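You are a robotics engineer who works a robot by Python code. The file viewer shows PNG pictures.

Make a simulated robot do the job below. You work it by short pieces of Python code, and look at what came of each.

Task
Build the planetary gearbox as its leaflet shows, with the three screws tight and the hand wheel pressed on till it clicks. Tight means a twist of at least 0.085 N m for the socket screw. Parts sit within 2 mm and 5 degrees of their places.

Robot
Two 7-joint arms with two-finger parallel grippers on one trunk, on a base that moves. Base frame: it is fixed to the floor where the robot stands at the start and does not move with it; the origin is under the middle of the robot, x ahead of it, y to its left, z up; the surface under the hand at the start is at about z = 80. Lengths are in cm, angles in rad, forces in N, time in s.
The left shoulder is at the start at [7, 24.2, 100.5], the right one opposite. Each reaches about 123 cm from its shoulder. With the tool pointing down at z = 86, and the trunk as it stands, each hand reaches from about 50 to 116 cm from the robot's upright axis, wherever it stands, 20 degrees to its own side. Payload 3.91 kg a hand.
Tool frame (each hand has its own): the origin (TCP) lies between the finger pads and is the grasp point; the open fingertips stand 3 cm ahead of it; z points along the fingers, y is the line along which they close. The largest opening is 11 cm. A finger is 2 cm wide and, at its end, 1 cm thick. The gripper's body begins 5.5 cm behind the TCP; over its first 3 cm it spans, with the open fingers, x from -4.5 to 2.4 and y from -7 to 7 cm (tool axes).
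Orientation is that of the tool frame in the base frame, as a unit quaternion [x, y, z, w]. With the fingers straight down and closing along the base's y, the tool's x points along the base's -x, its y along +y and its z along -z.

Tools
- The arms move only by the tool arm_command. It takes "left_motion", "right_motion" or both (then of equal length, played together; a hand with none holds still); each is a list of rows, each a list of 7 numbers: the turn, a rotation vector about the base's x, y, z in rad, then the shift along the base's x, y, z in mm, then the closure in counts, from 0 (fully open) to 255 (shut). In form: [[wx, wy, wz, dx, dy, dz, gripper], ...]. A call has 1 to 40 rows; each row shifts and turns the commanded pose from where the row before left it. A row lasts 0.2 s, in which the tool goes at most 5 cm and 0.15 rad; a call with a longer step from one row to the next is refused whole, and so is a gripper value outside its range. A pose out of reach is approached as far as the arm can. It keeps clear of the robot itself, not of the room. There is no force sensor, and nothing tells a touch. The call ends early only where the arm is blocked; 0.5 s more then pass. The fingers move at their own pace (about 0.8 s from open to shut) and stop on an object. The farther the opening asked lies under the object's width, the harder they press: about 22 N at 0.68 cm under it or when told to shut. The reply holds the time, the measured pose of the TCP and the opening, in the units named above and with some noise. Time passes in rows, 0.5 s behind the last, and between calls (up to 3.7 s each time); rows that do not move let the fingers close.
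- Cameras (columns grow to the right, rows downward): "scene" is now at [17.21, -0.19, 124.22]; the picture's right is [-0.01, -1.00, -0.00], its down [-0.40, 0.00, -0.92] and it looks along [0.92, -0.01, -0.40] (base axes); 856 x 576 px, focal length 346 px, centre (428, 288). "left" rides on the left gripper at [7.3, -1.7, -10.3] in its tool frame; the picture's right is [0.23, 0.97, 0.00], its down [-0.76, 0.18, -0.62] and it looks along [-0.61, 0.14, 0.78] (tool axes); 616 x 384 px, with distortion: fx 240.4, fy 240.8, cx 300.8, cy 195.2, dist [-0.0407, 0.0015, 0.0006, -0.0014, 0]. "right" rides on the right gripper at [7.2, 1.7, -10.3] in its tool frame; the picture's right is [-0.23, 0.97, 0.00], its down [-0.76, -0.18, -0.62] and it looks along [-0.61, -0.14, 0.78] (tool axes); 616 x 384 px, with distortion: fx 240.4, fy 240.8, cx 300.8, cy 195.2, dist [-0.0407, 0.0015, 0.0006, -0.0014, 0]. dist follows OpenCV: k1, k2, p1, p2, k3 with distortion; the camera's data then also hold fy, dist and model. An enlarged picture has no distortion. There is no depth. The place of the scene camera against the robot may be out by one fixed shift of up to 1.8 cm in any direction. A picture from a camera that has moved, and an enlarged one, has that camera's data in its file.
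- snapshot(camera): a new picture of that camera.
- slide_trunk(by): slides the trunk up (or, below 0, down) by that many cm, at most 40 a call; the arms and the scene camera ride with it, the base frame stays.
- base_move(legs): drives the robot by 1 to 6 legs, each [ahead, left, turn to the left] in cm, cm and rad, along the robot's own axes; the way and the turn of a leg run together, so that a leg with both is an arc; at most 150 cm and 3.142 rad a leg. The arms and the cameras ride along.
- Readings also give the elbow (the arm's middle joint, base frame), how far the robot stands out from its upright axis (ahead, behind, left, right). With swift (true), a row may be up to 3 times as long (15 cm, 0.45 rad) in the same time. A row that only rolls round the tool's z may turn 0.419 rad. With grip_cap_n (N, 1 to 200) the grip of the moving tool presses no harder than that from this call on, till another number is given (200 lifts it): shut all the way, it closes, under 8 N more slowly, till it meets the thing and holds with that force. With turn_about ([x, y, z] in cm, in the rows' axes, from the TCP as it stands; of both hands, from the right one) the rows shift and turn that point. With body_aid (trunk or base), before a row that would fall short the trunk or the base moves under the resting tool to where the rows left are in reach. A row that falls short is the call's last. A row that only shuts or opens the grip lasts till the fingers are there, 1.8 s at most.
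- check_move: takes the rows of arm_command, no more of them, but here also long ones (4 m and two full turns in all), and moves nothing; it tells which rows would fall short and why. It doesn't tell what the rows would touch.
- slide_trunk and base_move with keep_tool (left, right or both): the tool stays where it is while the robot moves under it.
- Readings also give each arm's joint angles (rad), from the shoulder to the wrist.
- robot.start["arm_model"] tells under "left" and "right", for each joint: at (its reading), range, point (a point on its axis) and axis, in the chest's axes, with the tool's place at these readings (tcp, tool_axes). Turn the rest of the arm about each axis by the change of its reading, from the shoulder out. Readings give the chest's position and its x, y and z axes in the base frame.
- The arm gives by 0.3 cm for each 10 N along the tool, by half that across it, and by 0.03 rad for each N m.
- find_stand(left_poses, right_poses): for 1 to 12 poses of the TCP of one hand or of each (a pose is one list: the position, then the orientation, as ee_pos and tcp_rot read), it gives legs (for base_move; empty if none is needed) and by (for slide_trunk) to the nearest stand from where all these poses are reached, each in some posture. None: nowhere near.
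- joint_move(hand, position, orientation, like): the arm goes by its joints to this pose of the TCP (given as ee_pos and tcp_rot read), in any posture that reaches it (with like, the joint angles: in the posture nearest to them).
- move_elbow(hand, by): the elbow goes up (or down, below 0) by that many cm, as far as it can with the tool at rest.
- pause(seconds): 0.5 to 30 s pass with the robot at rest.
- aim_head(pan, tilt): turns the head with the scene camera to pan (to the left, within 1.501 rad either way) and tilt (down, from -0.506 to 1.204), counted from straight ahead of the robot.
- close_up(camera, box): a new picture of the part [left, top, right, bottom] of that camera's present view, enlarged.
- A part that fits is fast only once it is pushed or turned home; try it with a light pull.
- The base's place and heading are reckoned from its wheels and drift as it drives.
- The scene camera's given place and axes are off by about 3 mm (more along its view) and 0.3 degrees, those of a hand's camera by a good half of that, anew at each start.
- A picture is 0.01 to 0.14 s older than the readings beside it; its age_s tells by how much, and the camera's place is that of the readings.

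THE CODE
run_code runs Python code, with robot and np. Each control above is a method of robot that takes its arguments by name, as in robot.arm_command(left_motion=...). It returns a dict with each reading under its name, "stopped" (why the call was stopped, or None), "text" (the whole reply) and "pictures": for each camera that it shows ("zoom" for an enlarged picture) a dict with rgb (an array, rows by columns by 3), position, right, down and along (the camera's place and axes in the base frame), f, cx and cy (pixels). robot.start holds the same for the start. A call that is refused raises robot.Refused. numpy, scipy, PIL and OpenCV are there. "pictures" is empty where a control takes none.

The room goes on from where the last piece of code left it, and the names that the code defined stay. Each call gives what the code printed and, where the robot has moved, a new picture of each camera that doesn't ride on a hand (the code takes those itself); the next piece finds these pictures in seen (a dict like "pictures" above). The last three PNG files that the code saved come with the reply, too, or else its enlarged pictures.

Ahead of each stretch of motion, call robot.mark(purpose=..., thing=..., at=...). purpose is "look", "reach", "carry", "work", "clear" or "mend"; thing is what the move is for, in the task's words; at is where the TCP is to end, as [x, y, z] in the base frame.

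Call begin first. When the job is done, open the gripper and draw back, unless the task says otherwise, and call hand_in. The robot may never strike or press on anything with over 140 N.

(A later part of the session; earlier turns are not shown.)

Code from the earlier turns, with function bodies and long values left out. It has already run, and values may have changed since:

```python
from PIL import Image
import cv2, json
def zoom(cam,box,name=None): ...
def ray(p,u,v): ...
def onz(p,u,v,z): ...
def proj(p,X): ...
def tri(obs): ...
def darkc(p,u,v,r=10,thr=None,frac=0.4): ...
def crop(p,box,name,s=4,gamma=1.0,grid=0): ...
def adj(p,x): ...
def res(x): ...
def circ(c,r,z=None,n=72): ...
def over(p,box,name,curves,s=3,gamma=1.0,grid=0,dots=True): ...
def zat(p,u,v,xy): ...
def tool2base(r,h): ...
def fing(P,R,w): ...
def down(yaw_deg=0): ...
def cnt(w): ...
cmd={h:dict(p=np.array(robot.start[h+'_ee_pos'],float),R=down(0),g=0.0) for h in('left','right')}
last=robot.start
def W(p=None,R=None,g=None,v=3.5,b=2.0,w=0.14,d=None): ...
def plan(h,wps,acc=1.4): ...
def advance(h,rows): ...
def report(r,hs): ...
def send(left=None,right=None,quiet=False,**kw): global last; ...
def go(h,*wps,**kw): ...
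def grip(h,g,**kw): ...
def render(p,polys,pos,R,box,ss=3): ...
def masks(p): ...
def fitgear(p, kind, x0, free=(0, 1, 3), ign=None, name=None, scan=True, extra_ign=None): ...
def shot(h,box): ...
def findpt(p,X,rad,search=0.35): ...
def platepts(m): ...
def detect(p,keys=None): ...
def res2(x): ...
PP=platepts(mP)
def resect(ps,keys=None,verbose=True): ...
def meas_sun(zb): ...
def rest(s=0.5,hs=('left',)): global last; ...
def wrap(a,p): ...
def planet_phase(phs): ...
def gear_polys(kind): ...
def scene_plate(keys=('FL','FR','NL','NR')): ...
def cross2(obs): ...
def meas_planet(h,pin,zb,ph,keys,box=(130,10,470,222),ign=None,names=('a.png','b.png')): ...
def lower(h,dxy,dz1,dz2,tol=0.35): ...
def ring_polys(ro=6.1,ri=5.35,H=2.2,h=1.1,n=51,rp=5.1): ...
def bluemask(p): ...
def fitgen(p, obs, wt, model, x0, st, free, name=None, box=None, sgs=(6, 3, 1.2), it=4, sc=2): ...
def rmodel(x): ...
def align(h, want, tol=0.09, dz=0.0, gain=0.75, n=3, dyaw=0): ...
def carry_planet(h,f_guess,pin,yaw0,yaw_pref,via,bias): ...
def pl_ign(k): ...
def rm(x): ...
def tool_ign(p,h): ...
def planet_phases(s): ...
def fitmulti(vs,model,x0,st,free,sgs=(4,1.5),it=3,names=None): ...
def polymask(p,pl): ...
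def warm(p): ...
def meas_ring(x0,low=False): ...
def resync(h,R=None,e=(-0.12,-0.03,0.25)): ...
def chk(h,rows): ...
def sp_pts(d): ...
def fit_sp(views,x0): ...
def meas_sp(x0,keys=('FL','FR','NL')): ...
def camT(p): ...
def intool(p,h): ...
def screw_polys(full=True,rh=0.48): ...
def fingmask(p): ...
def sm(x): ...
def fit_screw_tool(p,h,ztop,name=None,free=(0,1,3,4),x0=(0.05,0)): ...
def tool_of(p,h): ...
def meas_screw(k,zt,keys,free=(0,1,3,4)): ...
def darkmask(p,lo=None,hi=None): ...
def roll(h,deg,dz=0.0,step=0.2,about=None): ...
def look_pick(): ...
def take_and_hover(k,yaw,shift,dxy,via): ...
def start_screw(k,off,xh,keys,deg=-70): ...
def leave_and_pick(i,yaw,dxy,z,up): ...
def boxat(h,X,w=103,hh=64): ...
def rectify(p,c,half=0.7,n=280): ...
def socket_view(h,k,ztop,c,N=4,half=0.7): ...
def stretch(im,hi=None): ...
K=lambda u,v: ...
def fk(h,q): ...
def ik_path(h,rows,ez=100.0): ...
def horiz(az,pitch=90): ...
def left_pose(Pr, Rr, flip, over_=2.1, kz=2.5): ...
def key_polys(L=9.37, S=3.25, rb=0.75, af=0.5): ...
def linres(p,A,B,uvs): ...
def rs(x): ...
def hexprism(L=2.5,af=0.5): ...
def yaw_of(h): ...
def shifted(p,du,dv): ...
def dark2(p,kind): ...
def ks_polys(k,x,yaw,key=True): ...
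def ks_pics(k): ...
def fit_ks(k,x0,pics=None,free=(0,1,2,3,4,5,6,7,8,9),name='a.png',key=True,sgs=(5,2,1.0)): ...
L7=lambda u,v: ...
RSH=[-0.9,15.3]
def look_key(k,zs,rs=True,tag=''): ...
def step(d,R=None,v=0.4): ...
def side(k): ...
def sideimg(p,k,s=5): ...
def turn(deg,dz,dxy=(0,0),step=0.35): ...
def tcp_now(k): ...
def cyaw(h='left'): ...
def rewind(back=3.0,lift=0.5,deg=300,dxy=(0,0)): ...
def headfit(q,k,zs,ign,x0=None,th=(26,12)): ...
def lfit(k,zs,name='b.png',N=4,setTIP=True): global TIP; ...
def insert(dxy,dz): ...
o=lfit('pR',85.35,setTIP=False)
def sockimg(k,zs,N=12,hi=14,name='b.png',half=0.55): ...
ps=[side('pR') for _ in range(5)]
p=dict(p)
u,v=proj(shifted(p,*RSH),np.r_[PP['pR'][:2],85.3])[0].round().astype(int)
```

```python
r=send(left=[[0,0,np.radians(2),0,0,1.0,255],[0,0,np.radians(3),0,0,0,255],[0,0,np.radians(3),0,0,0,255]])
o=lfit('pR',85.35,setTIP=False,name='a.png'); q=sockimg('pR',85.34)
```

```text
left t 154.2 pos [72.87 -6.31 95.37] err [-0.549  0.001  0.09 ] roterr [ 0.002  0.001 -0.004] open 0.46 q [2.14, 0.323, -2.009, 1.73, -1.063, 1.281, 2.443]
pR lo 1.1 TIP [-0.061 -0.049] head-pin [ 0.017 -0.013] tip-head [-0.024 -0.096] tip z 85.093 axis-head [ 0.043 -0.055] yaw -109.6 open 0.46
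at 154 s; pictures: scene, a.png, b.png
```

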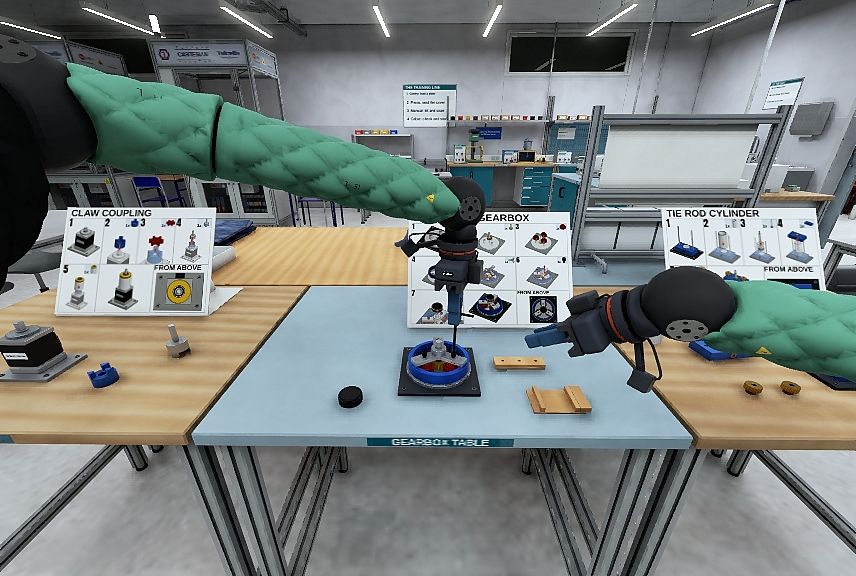

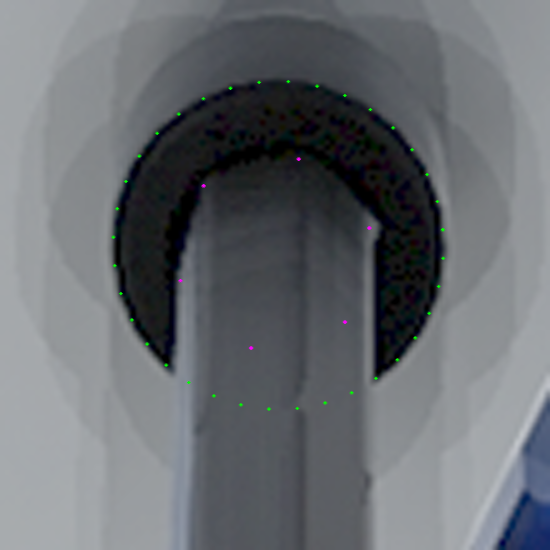

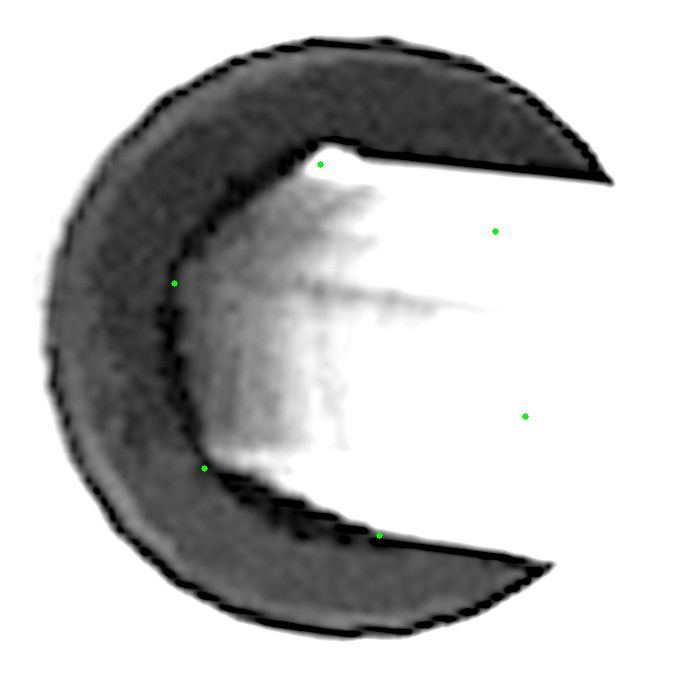

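```python
robot.mark(purpose='work',thing='screw',at=[72.8,-6.3,95.2])
print(cyaw(),cmd['left']['p'])
r=turn(-311,-0.15)
o=lfit('pR',85.27,setTIP=False,name=None); q=sockimg('pR',85.26)
x=fit_ks('pR',[0,0,o[1],85.3,0,0,*RSH,0,0.5],free=(0,1,3,4,5,6,7,8,9),sgs=(2,1.0))
```

```text
-109.39999999999998 [73.419 -6.311 95.28 ]
left t 158.0 pos [72.97 -6.46 95.28] err [-0.449 -0.149  0.15 ] roterr [ 0.006  0.003 -0.   ] open 0.46 q [1.751, 0.391, -1.52, 1.728, -1.393, 1.665, -2.847]
pR lo 1.0 TIP [-0.053  0.019] head-pin [0.02  0.006] tip-head [ 0.061 -0.08 ] tip z 84.964 axis-head [ 0.018 -0.043] yaw -60.4 open 0.46
pR key off [-0.048 -0.022] tip z 84.964 screw top 85.287 tilt [1.486 2.384] shifts [-1.103 15.706  0.305  0.569]
at 158 s; pictures: scene, b.png, a.png
```

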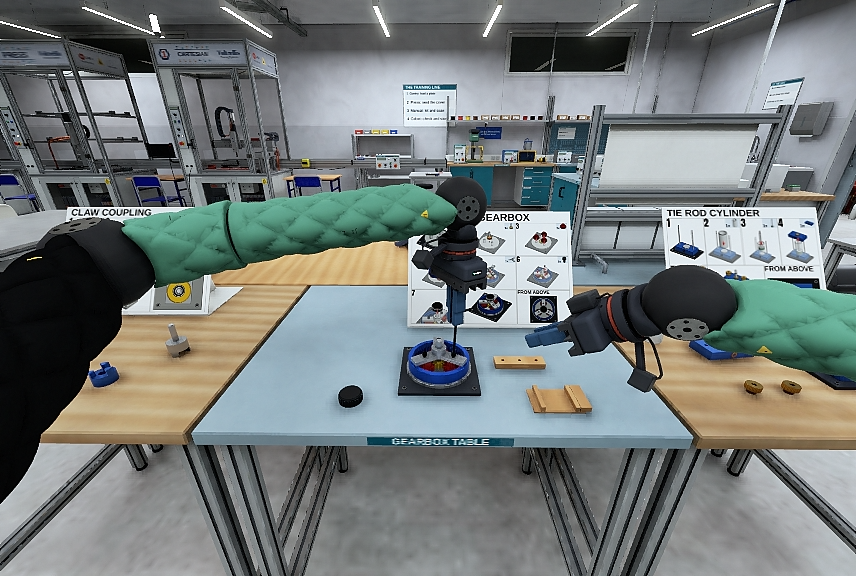

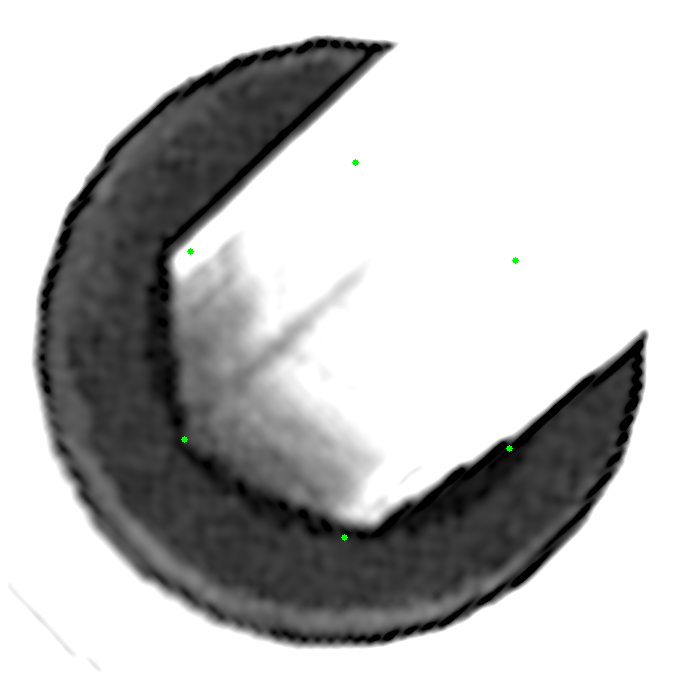

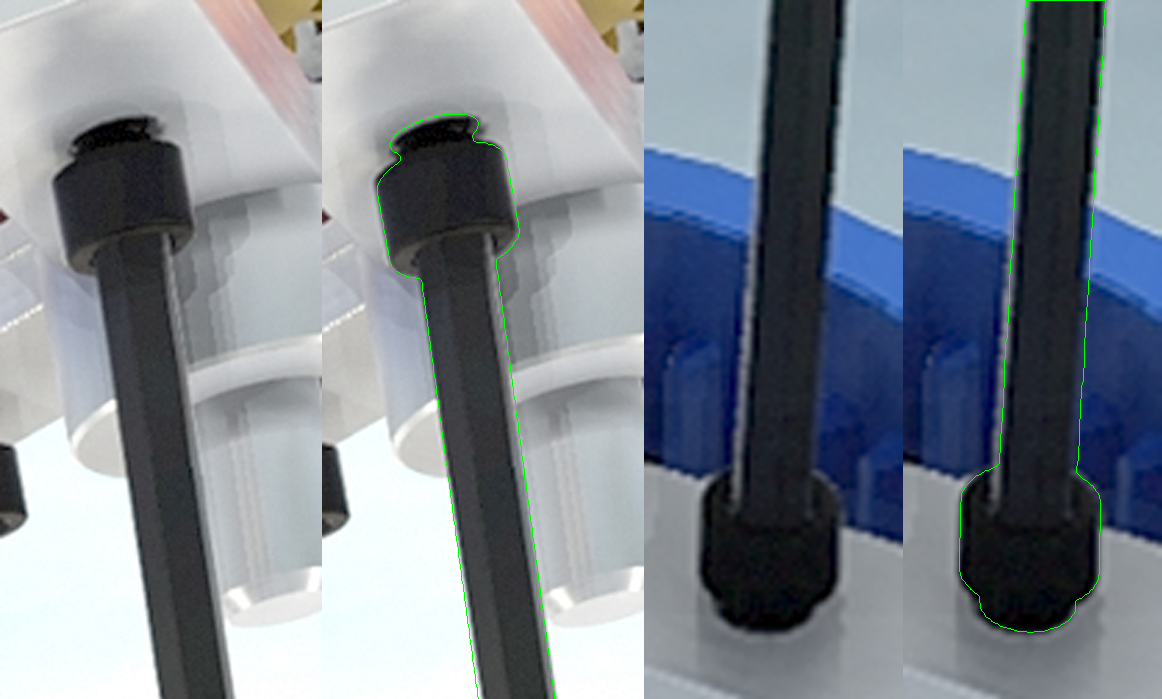

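```python
def reinsert(k,zs,back=7.0,lift=0.6,deg=301,depth=0.27,gain=1.0,name='a.png'):
    r=rewind(back=back,lift=lift,deg=deg)
    if r is None or r['stopped']: return False
    off,tz,a=lfit(k,zs,name=None)
    if np.linalg.norm(off)>0.3 or tz<zs-0.03:
        Image.fromarray(a).save(name); print('unexpected'); return False
    r=insert(-off*gain,-(tz-zs)-depth-0.08)
    off2,tz2,b=lfit(k,zs,name=None,setTIP=False); Image.fromarray(np.hstack([a,b])).save(name)
    print('depth %.3f'%(zs-tz2),'cmd',cmd['left']['p'],cyaw()); return zs-tz2>0.15
TIP=np.array([0.04,-0.06,10.33])
ok=reinsert('pR',85.255); print(ok)
```

```text
left t 162.2 pos [72.94 -6.3  95.81] err [-0.479  0.011  0.08 ] roterr [-0.    -0.    -0.001] open 0.46 q [2.147, 0.321, -2.009, 1.728, -1.056, 1.283, 2.388]
pR lo 1.4 TIP [ 0.107 -0.023] head-pin [ 0.019 -0.021] tip-head [0.035 0.02 ] tip z 85.507 axis-head [ 0.015 -0.088] yaw -112.4 open 0.46
left t 163.2 pos [72.86 -6.44 95.28] err [-0.524 -0.11   0.152] roterr [ 0.006  0.002 -0.006] open 0.46 q [2.142, 0.318, -2.012, 1.73, -1.063, 1.279, 2.391]
pR lo 1.1 TIP [-0.022 -0.032] head-pin [ 0.006 -0.017] tip-head [-0.018 -0.123] tip z 84.946 axis-head [ 0.02  -0.115] yaw -112.7 open 0.46
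depth 0.309 cmd [73.384 -6.33  95.128] -112.39999999999995
True
at 163 s; pictures: scene, a.png
```

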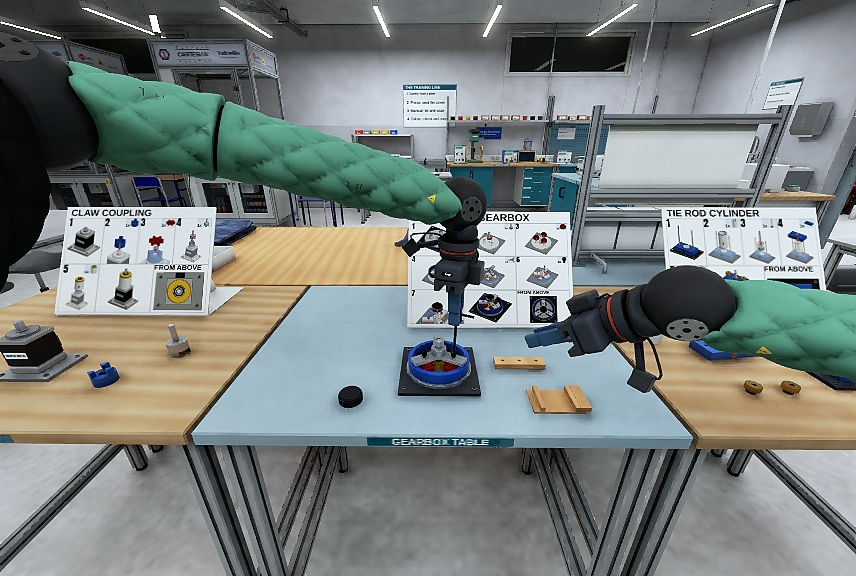

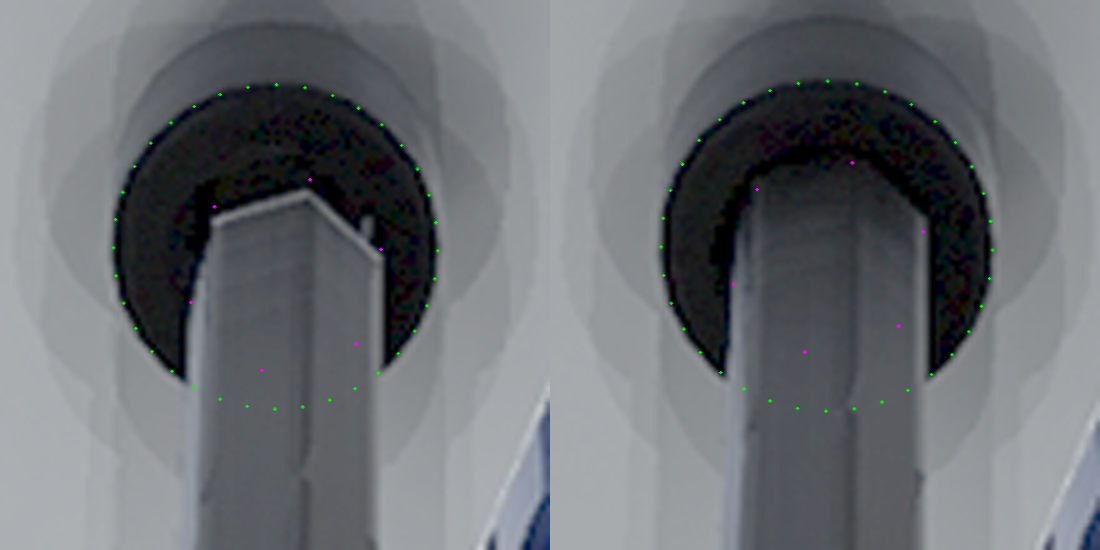

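```python
def reinsert(k,zs,back=7.0,lift=0.55,deg=301,depth=0.25,gain=1.0,name='a.png'):
    r=rewind(back=back,lift=lift,deg=deg)
    if r is None or r['stopped']: return False
    return seat(k,zs,depth,gain,name)
def seat(k,zs,depth=0.25,gain=1.0,name='a.png'):
    off,tz,a=lfit(k,zs,name=None); off=off-cmd['left']['R'].apply([0.025,0,0])[:2]
    if np.linalg.norm(off)>0.3 or tz<zs-0.03:
        Image.fromarray(a).save(name); print('unexpected'); return False
    r=insert(-off*gain,-(tz-zs)-depth-0.06)
    off2,tz2,b=lfit(k,zs,name=None,setTIP=False); Image.fromarray(np.hstack([a,b])).save(name)
    print('depth %.3f'%(zs-tz2),'cmd',cmd['left']['p'],cyaw()); return zs-tz2>0.15
def height(k,zs,name='b.png'):
    ax=tcp_now(k); return fit_ks(k,[0,0,ax[2],zs,0,0,*RSH,0,0.5],free=(0,1,3,4,5,6,7,8,9),sgs=(2,1.0),name=name)
r=turn(-308,-0.07)
x=height('pR',85.2)
if 85.15<x[3]<85.25: ok=reinsert('pR',x[3]-0.035); print(ok)
```

```text
left t 167.0 pos [72.87 -6.4  95.23] err [-0.514 -0.07   0.172] roterr [ 0.005  0.004 -0.005] open 0.46 q [1.747, 0.393, -1.524, 1.73, -1.396, 1.656, -2.852]
axis at tip level - pin [ 0.026 -0.076] z 84.914 n 2
pR key off [-0.081 -0.022] tip z 84.914 screw top 85.244 tilt [1.531 2.581] shifts [-2.117 12.769  0.363  0.824]
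left t 171.2 pos [72.96 -6.35 95.64] err [-0.424 -0.02   0.032] roterr [ 0.003  0.002 -0.001] open 0.46 q [2.149, 0.319, -2.014, 1.728, -1.052, 1.283, 2.386]
pR lo 1.2 TIP [0.148 0.001] head-pin [ 0.027 -0.013] tip-head [0.029 0.059] tip z 85.367 axis-head [-0.029 -0.078] yaw -112.4 open 0.46
left t 172.3 pos [72.97 -6.43 95.19] err [-0.395 -0.064  0.049] roterr [ 0.006  0.002 -0.005] open 0.46 q [2.143, 0.314, -2.016, 1.728, -1.058, 1.281, 2.388]
pR lo 1.2 TIP [ 0.056 -0.04 ] head-pin [0.027 0.009] tip-head [-0.023 -0.115] tip z 84.881 axis-head [-0.008 -0.182] yaw -112.7 open 0.46
depth 0.328 cmd [73.365 -6.366 95.141] -112.39999999999999
True
at 172 s; pictures: scene, b.png, a.png
```

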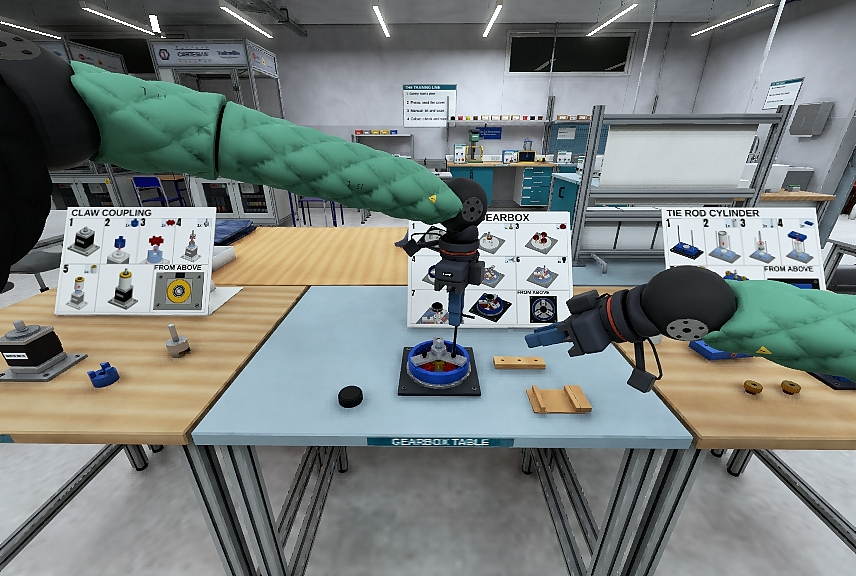

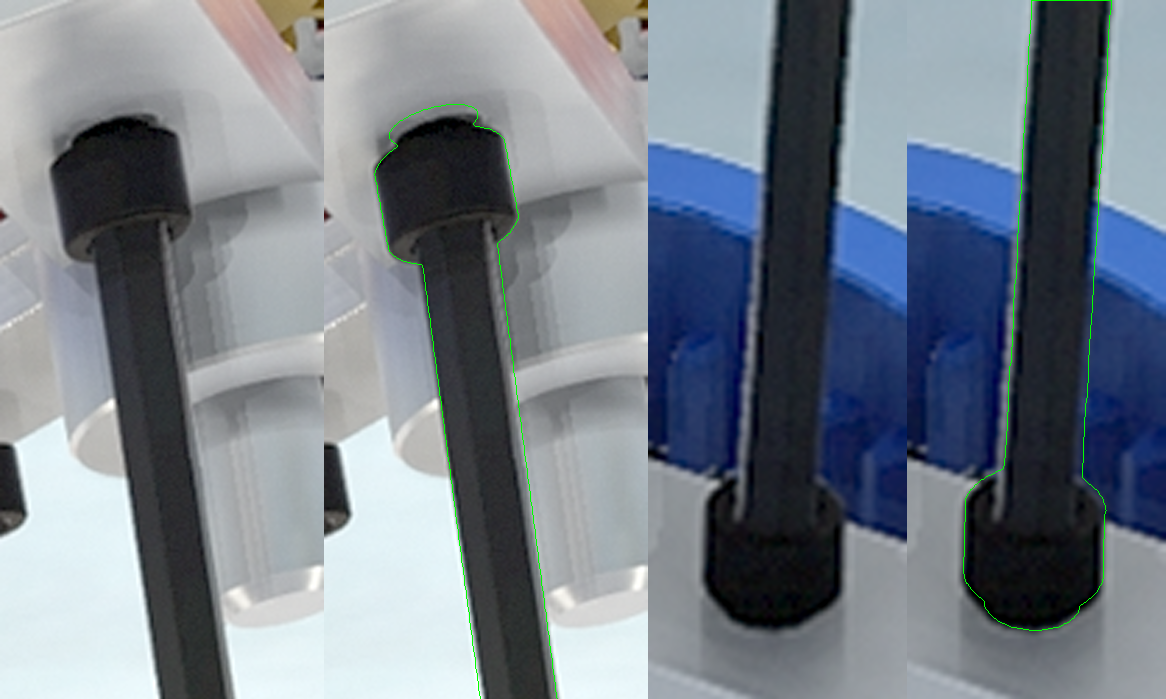

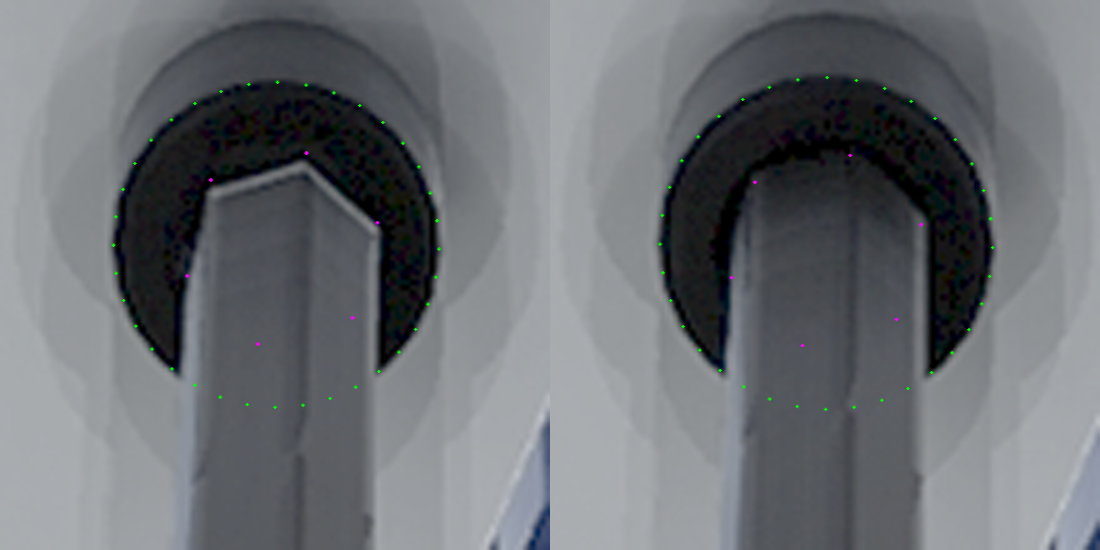

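```python
RB={k:boxat('right',np.r_[PP[k][:2],85.0]) for k in ('pR','pL','pF')}
RC={}
def rview(k,N=4):
    ps=[zoom('right',RB[k]) for _ in range(N)]; p=dict(ps[0]); p['rgb']=np.mean([np.asarray(x['rgb'],float) for x in ps],0)
    if k not in RC: RC[k]=proj(shifted(p,*RSH),np.r_[PP[k][:2],84.8])[0].round().astype(int)
    u,v=RC[k]; return crop(p,[u-40,v-40,u+40,v+50],None,s=6,gamma=0.55),p
RV={'pR':[rview('pR')]}
r=turn(-308,-0.08,dxy=(0.0,0.09))
RV['pR'].append(rview('pR')); Image.fromarray(np.hstack([v[0] for v in RV['pR']])).save('a.png')
x=height('pR',85.12)
```

```text
left t 176.2 pos [72.87 -6.25 95.26] err [-0.495  0.026  0.199] roterr [-0.    -0.004 -0.   ] open 0.46 q [1.758, 0.398, -1.529, 1.737, -1.393, 1.648, -2.845]
axis at tip level - pin [ 0.    -0.009] z 84.902 n 2
pR key off [-0.088 -0.016] tip z 84.902 screw top 85.195 tilt [0.903 2.104] shifts [-2.419 10.266  0.309  1.478]
at 176 s; pictures: scene, a.png, b.png
```

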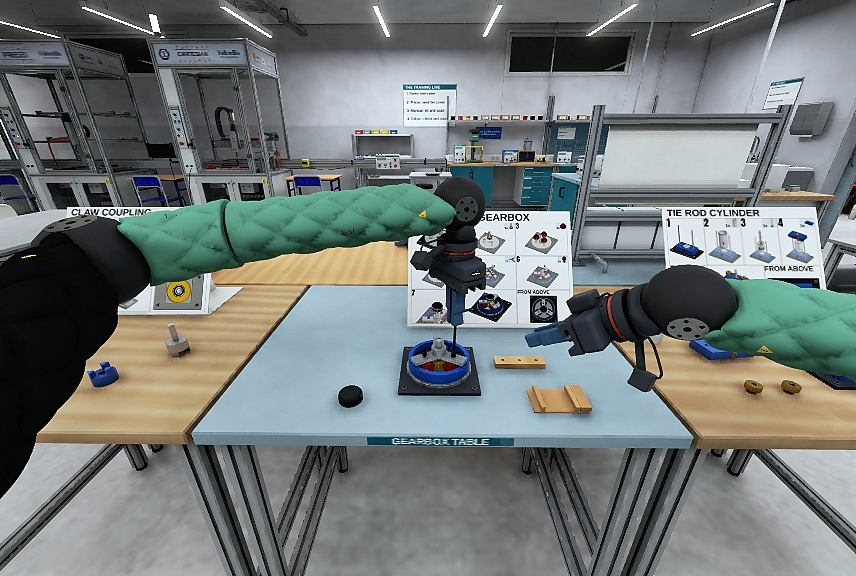

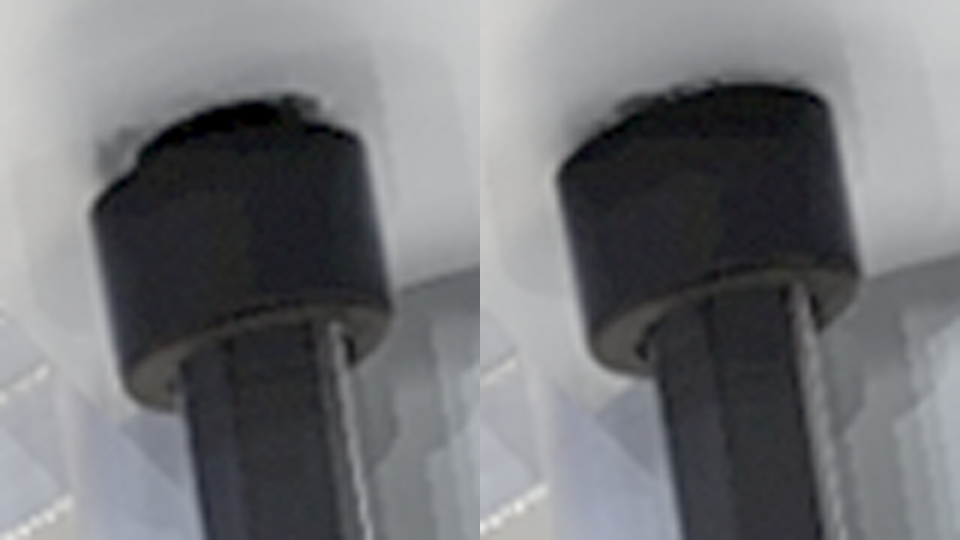

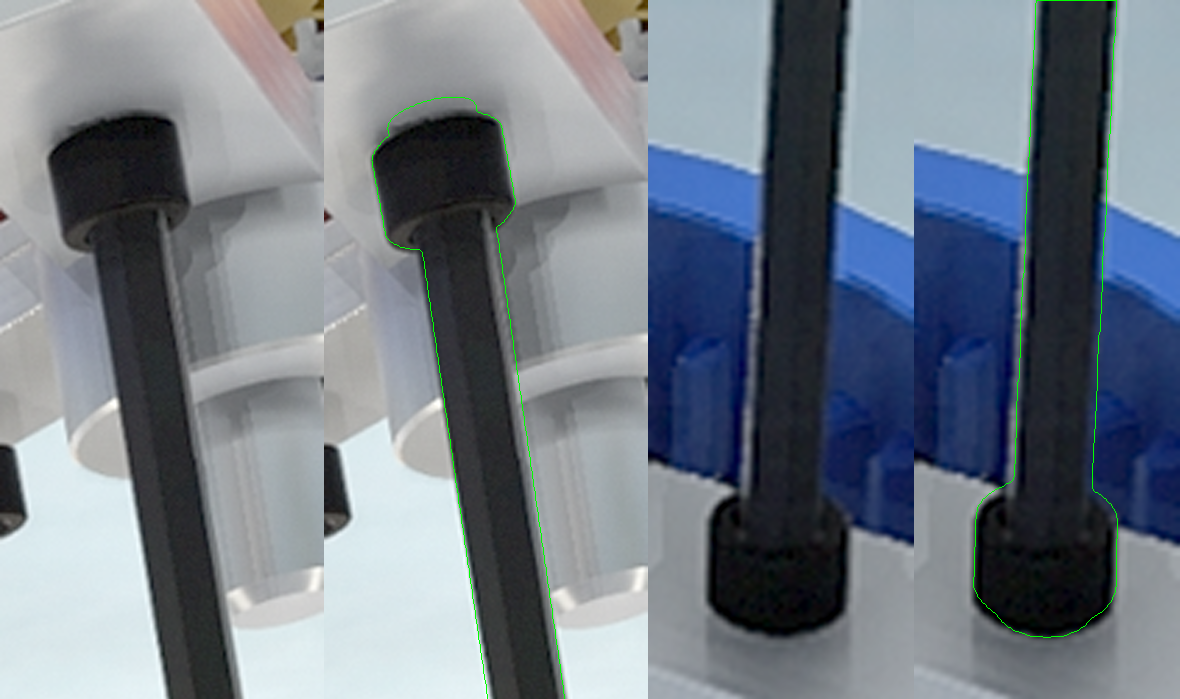

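```python
ok=reinsert('pR',85.09,lift=0.45,depth=0.27); print(ok)
def kview(box=[230,120,390,220]):
    ps=[zoom('left',box) for _ in range(3)]; p=dict(ps[0]); p['rgb']=np.mean([np.asarray(x['rgb'],float) for x in ps],0); return p
if ok:
    K0=kview(); wl=robot.snapshot(camera='left')['pictures']['left']
    r=turn(-130,-0.04,dxy=(0,0.04)); RV['pR'].append(rview('pR')); K1=kview()
    Image.fromarray(np.hstack([v[0] for v in RV['pR'][-2:]])).save('b.png')
    Image.fromarray(np.vstack([crop(K0,[0,0,616,384],None,s=1,gamma=0.5),crop(K1,[0,0,616,384],None,s=1,gamma=0.5),crop(wl,[0,0,616,384],None,s=1,gamma=0.6)])).save('c.png')
```

```text
left t 180.5 pos [72.97 -6.3  95.44] err [-0.395 -0.024 -0.071] roterr [-0.001  0.004 -0.003] open 0.46 q [2.136, 0.325, -2.004, 1.73, -1.065, 1.285, 2.393]
pR lo 1.3 TIP [ 0.066 -0.022] head-pin [ 0.018 -0.015] tip-head [-0.013 -0.015] tip z 85.215 axis-head [-0.018 -0.084] yaw -112.6 open 0.46
left t 181.4 pos [72.95 -6.25 95.35] err [-0.437 -0.012  0.294] roterr [-0.003  0.001 -0.003] open 0.46 q [2.143, 0.323, -2.016, 1.731, -1.056, 1.272, 2.384]
pR lo 1.2 TIP [ 0.041 -0.01 ] head-pin [ 0.032 -0.011] tip-head [0.002 0.006] tip z 85.032 axis-head [-0.005 -0.036] yaw -112.6 open 0.46
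depth 0.058 cmd [73.387 -6.238 95.056] -112.40000000000013
False
at 181 s; pictures: scene, a.png
```

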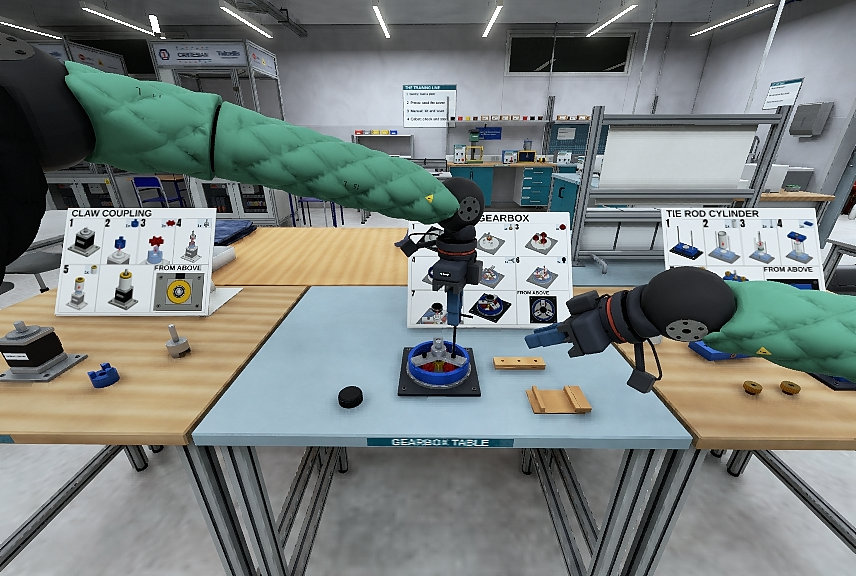

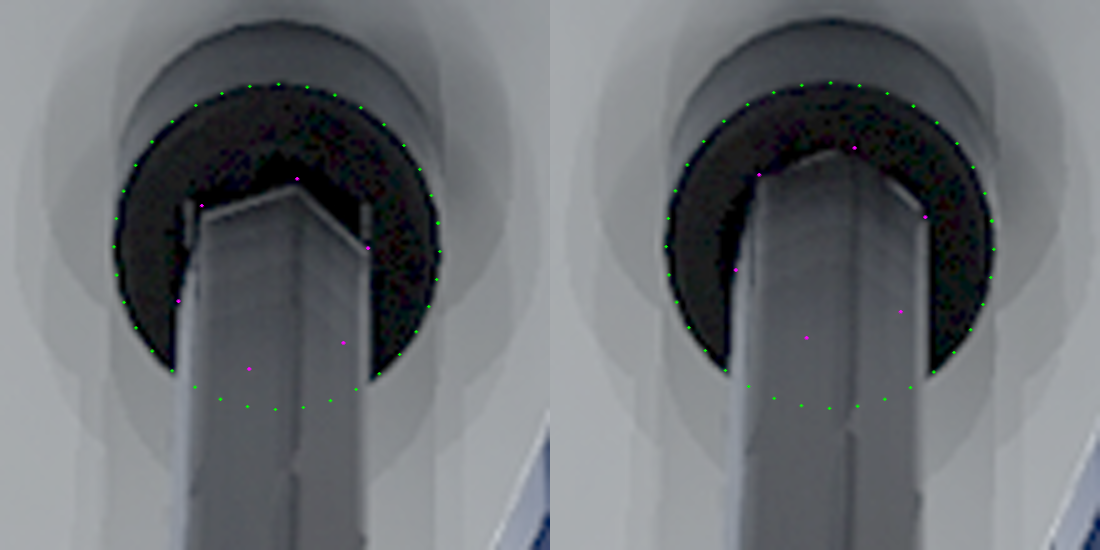

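```python
r=send(left=[[0,0,np.radians(3),0,0,0.3,255],[0,0,np.radians(4),0,0,0,255],[0,0,np.radians(3),0,0,0,255]])
o=lfit('pR',85.09,setTIP=False,name='a.png'); q=sockimg('pR',85.09)
```

```text
left t 182.4 pos [73.1  -6.19 95.11] err [-0.287  0.048  0.024] roterr [-0.005 -0.004 -0.002] open 0.46 q [2.161, 0.314, -2.042, 1.735, -1.042, 1.25, 2.552]
pR lo 1.2 TIP [-0.056  0.006] head-pin [ 0.021 -0.017] tip-head [-0.01  -0.091] tip z 84.808 axis-head [-0.004 -0.036] yaw -102.5 open 0.46
at 182 s; pictures: scene, a.png, b.png
```

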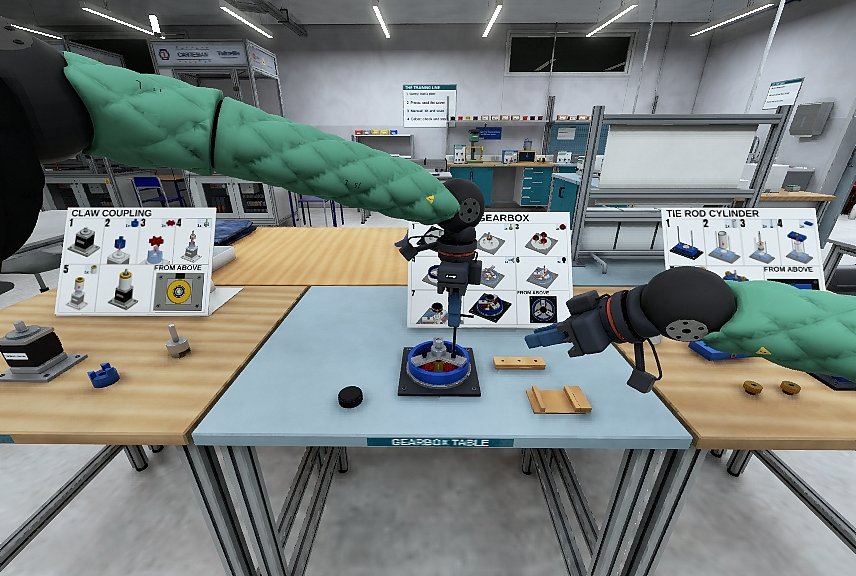

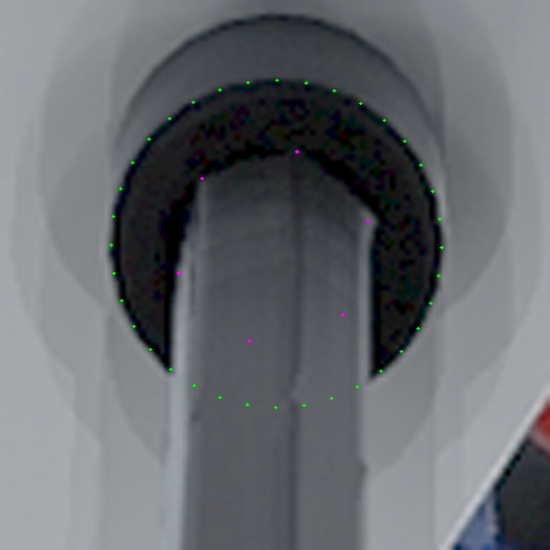

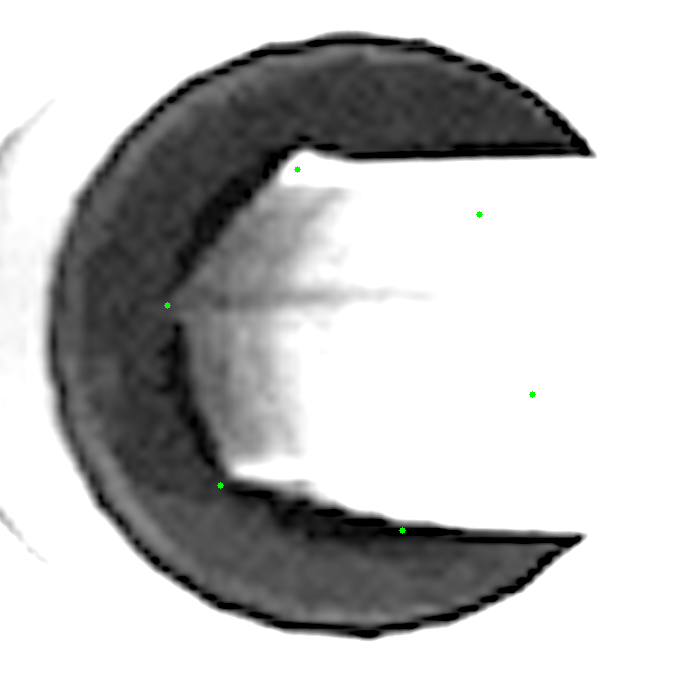

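```python
K0=kview(); wl=robot.snapshot(camera='left')['pictures']['left']
r=turn(-140,-0.06); RV['pR'].append(rview('pR')); K1=kview()
Image.fromarray(np.hstack([v[0] for v in RV['pR'][-2:]])).save('b.png')
Image.fromarray(np.vstack([crop(K0,[0,0,616,384],None,s=1,gamma=0.5),crop(K1,[0,0,616,384],None,s=1,gamma=0.5),crop(wl,[0,0,616,384],None,s=1,gamma=0.6)])).save('c.png')
```

```text
left t 184.3 pos [73.11 -6.2  95.1 ] err [-0.277  0.038  0.074] roterr [ 0.003  0.001 -0.   ] open 0.46 q [1.93, 0.386, -1.745, 1.733, -1.258, 1.484, 0.218]
at 184 s; pictures: scene, b.png, c.png
```

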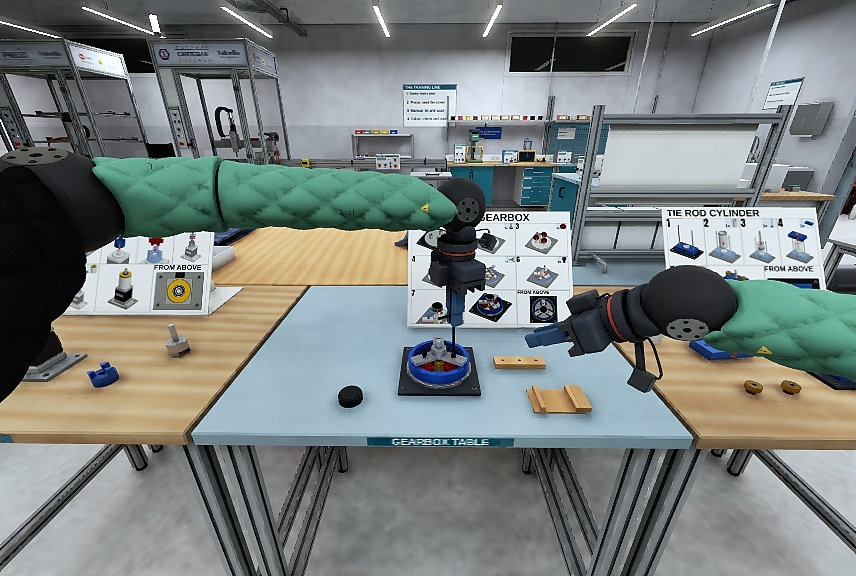

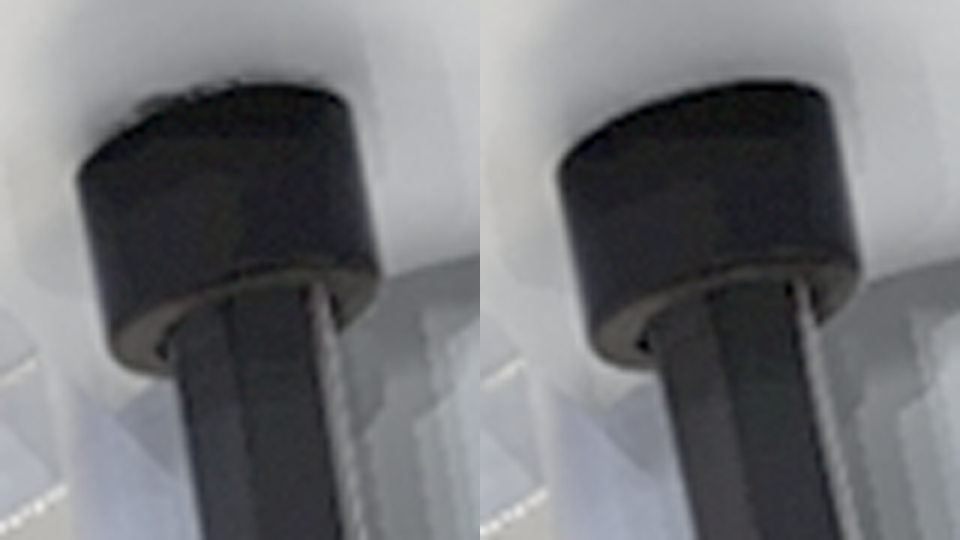

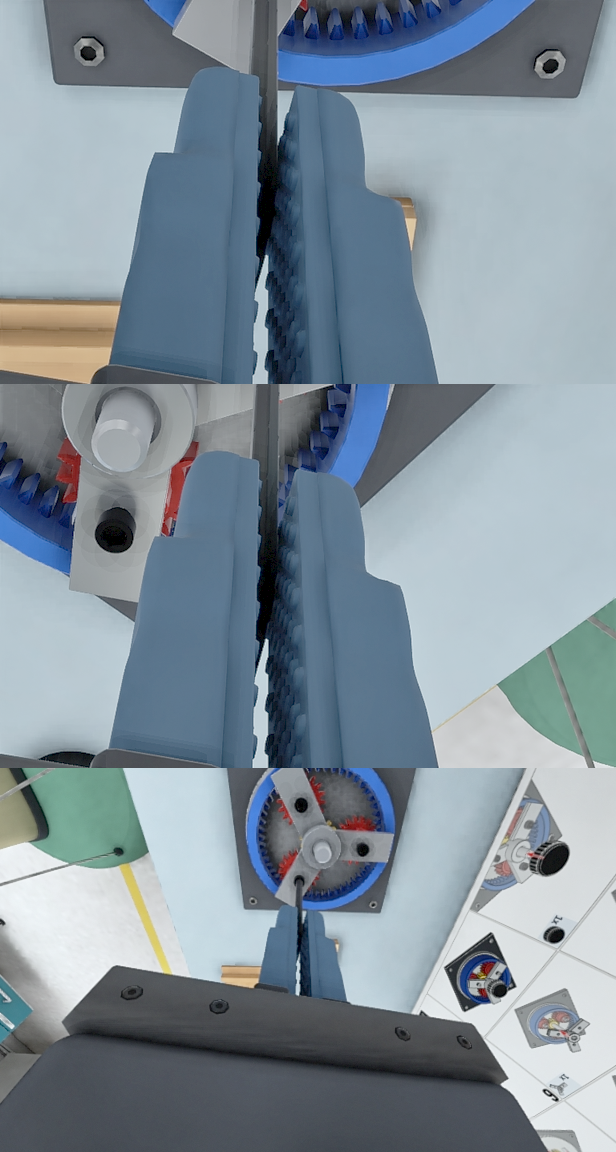

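```python
def fgap(K,K0):
    g=lambda p:np.asarray(p['rgb'],np.float32).mean(2); a,b=g(K0),g(K); out=[]
    for (l,t,r_,bb) in((215,170,258,360),(275,170,345,360)):
        T=a[t:bb,l:r_]; m=cv2.matchTemplate(b[t-3:bb+3,l-25:r_+25],T,cv2.TM_CCOEFF_NORMED); j,i=np.unravel_index(m.argmax(),m.shape); i=min(max(i,1),m.shape[1]-2)
        d=0.5*(m[j,i-1]-m[j,i+1])/(m[j,i-1]-2*m[j,i]+m[j,i+1]); out.append(i+d-25)
    return np.array(out)/924*15.0   # cm at the pads
print(fgap(K1,K0))
def snug(stepdeg=20,nmax=9,lim=0.03):
    for i in range(nmax):
        if cyaw()%360-stepdeg<296 and last['left_joint angles'][6]-np.radians(stepdeg)<-2.93: print('end of roll'); return False
        rows=roll('left',-stepdeg,dz=-0.1*stepdeg/360,step=0.2)
        if not chk('left',rows): return False
        r=send(left=rows,quiet=True); K=kview(); f=fgap(K,K0)
        print('yaw %.1f/%.1f'%(cyaw(),yaw_of('left')),'open',last['left_opening'],'fingers',f,'gap %.3f'%(f[1]-f[0]))
        if r['stopped'] or f[1]-f[0]>lim or last['left_opening']>0.5: return True
    return False
t=snug(); K2=kview(); RV['pR'].append(rview('pR'))
Image.fromarray(np.hstack([v[0] for v in RV['pR'][-2:]])).save('b.png')
Image.fromarray(np.vstack([crop(K1,[0,0,616,384],None,s=1,gamma=0.5),crop(K2,[0,0,616,384],None,s=1,gamma=0.5)])).save('c.png')
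o=lfit('pR',85.03,setTIP=False,name='a.png')
```

```text
[ 0.001 -0.01 ]
yaw 97.6/97.2 open 0.46 fingers [ 0.001 -0.005] gap -0.006
yaw 77.6/77.4 open 0.46 fingers [0.001 0.001] gap -0.000
yaw 57.6/57.6 open 0.46 fingers [0.001 0.001] gap -0.000
yaw 37.6/37.7 open 0.47 fingers [-0.     0.004] gap 0.004
yaw 17.6/17.7 open 0.64 fingers [-0.119  0.097] gap 0.217
pR lo 1.1 TIP [-0.109  0.033] head-pin [0.004 0.028] tip-head [0.078 0.02 ] tip z 84.800 axis-head [-0.016 -0.045] yaw 17.7 open 0.64
at 188 s; pictures: scene, b.png, c.png, a.png
```

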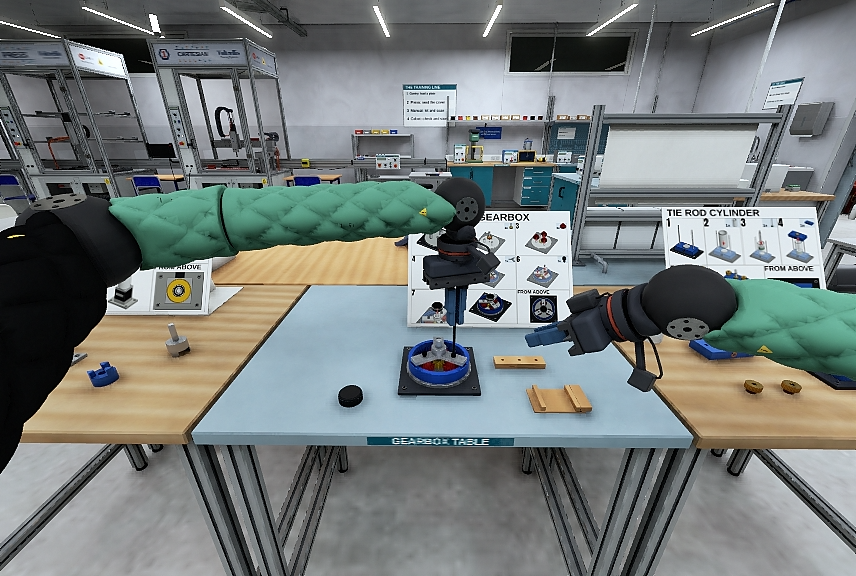

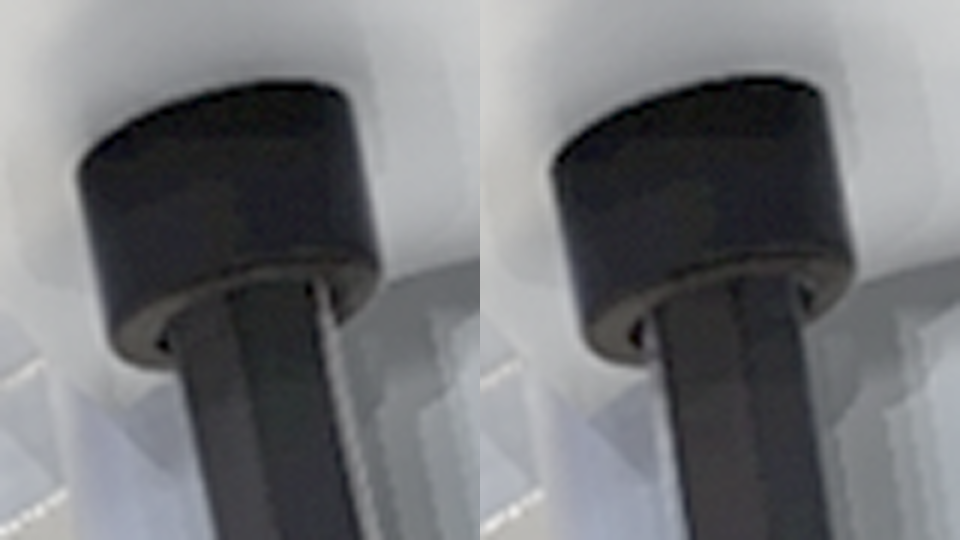

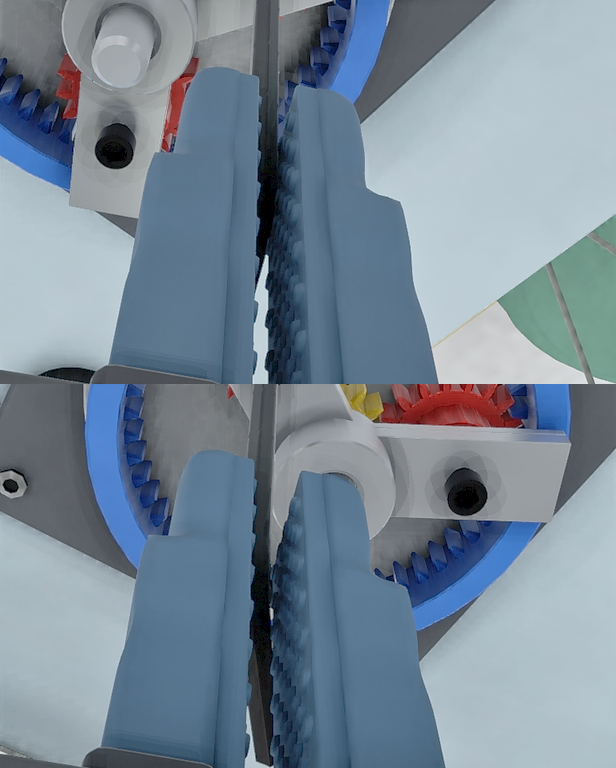

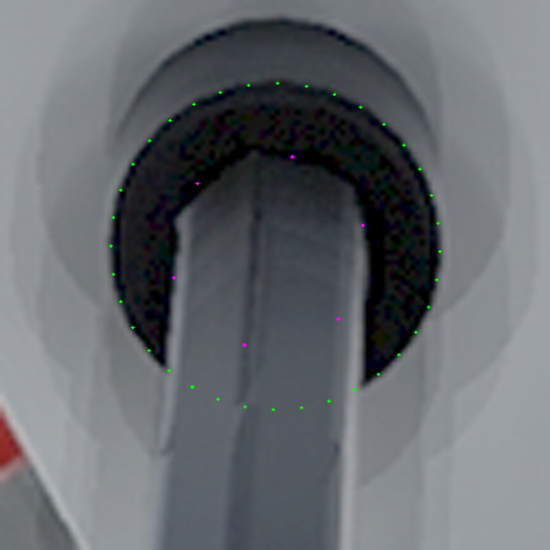

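```python
print(cmd['left']['p'],cyaw())
robot.mark(purpose='work',thing='screw',at=[72.8,-6.3,95.1])
r=turn(25,0.0,step=0.2); K3=kview(); print(fgap(K3,K0))
o=lfit('pR',85.03,setTIP=False,name='a.png')
Image.fromarray(np.vstack([crop(K2,[0,0,616,384],None,s=1,gamma=0.5),crop(K3,[0,0,616,384],None,s=1,gamma=0.5)])).save('c.png')
```

```text
[73.387 -6.238 94.998] 17.599999999999863
left t 189.2 pos [72.95 -6.35 95.06] err [-0.437 -0.112  0.062] roterr [ 0.     0.004 -0.001] open 0.45 q [1.845, 0.393, -1.639, 1.73, -1.319, 1.566, -1.07]
[-0.     0.002]
pR lo 1.1 TIP [-0.148  0.047] head-pin [0.003 0.02 ] tip-head [0.06  0.073] tip z 84.752 axis-head [-0.017 -0.061] yaw 42.6 open 0.45
at 189 s; pictures: scene, a.png, c.png
```

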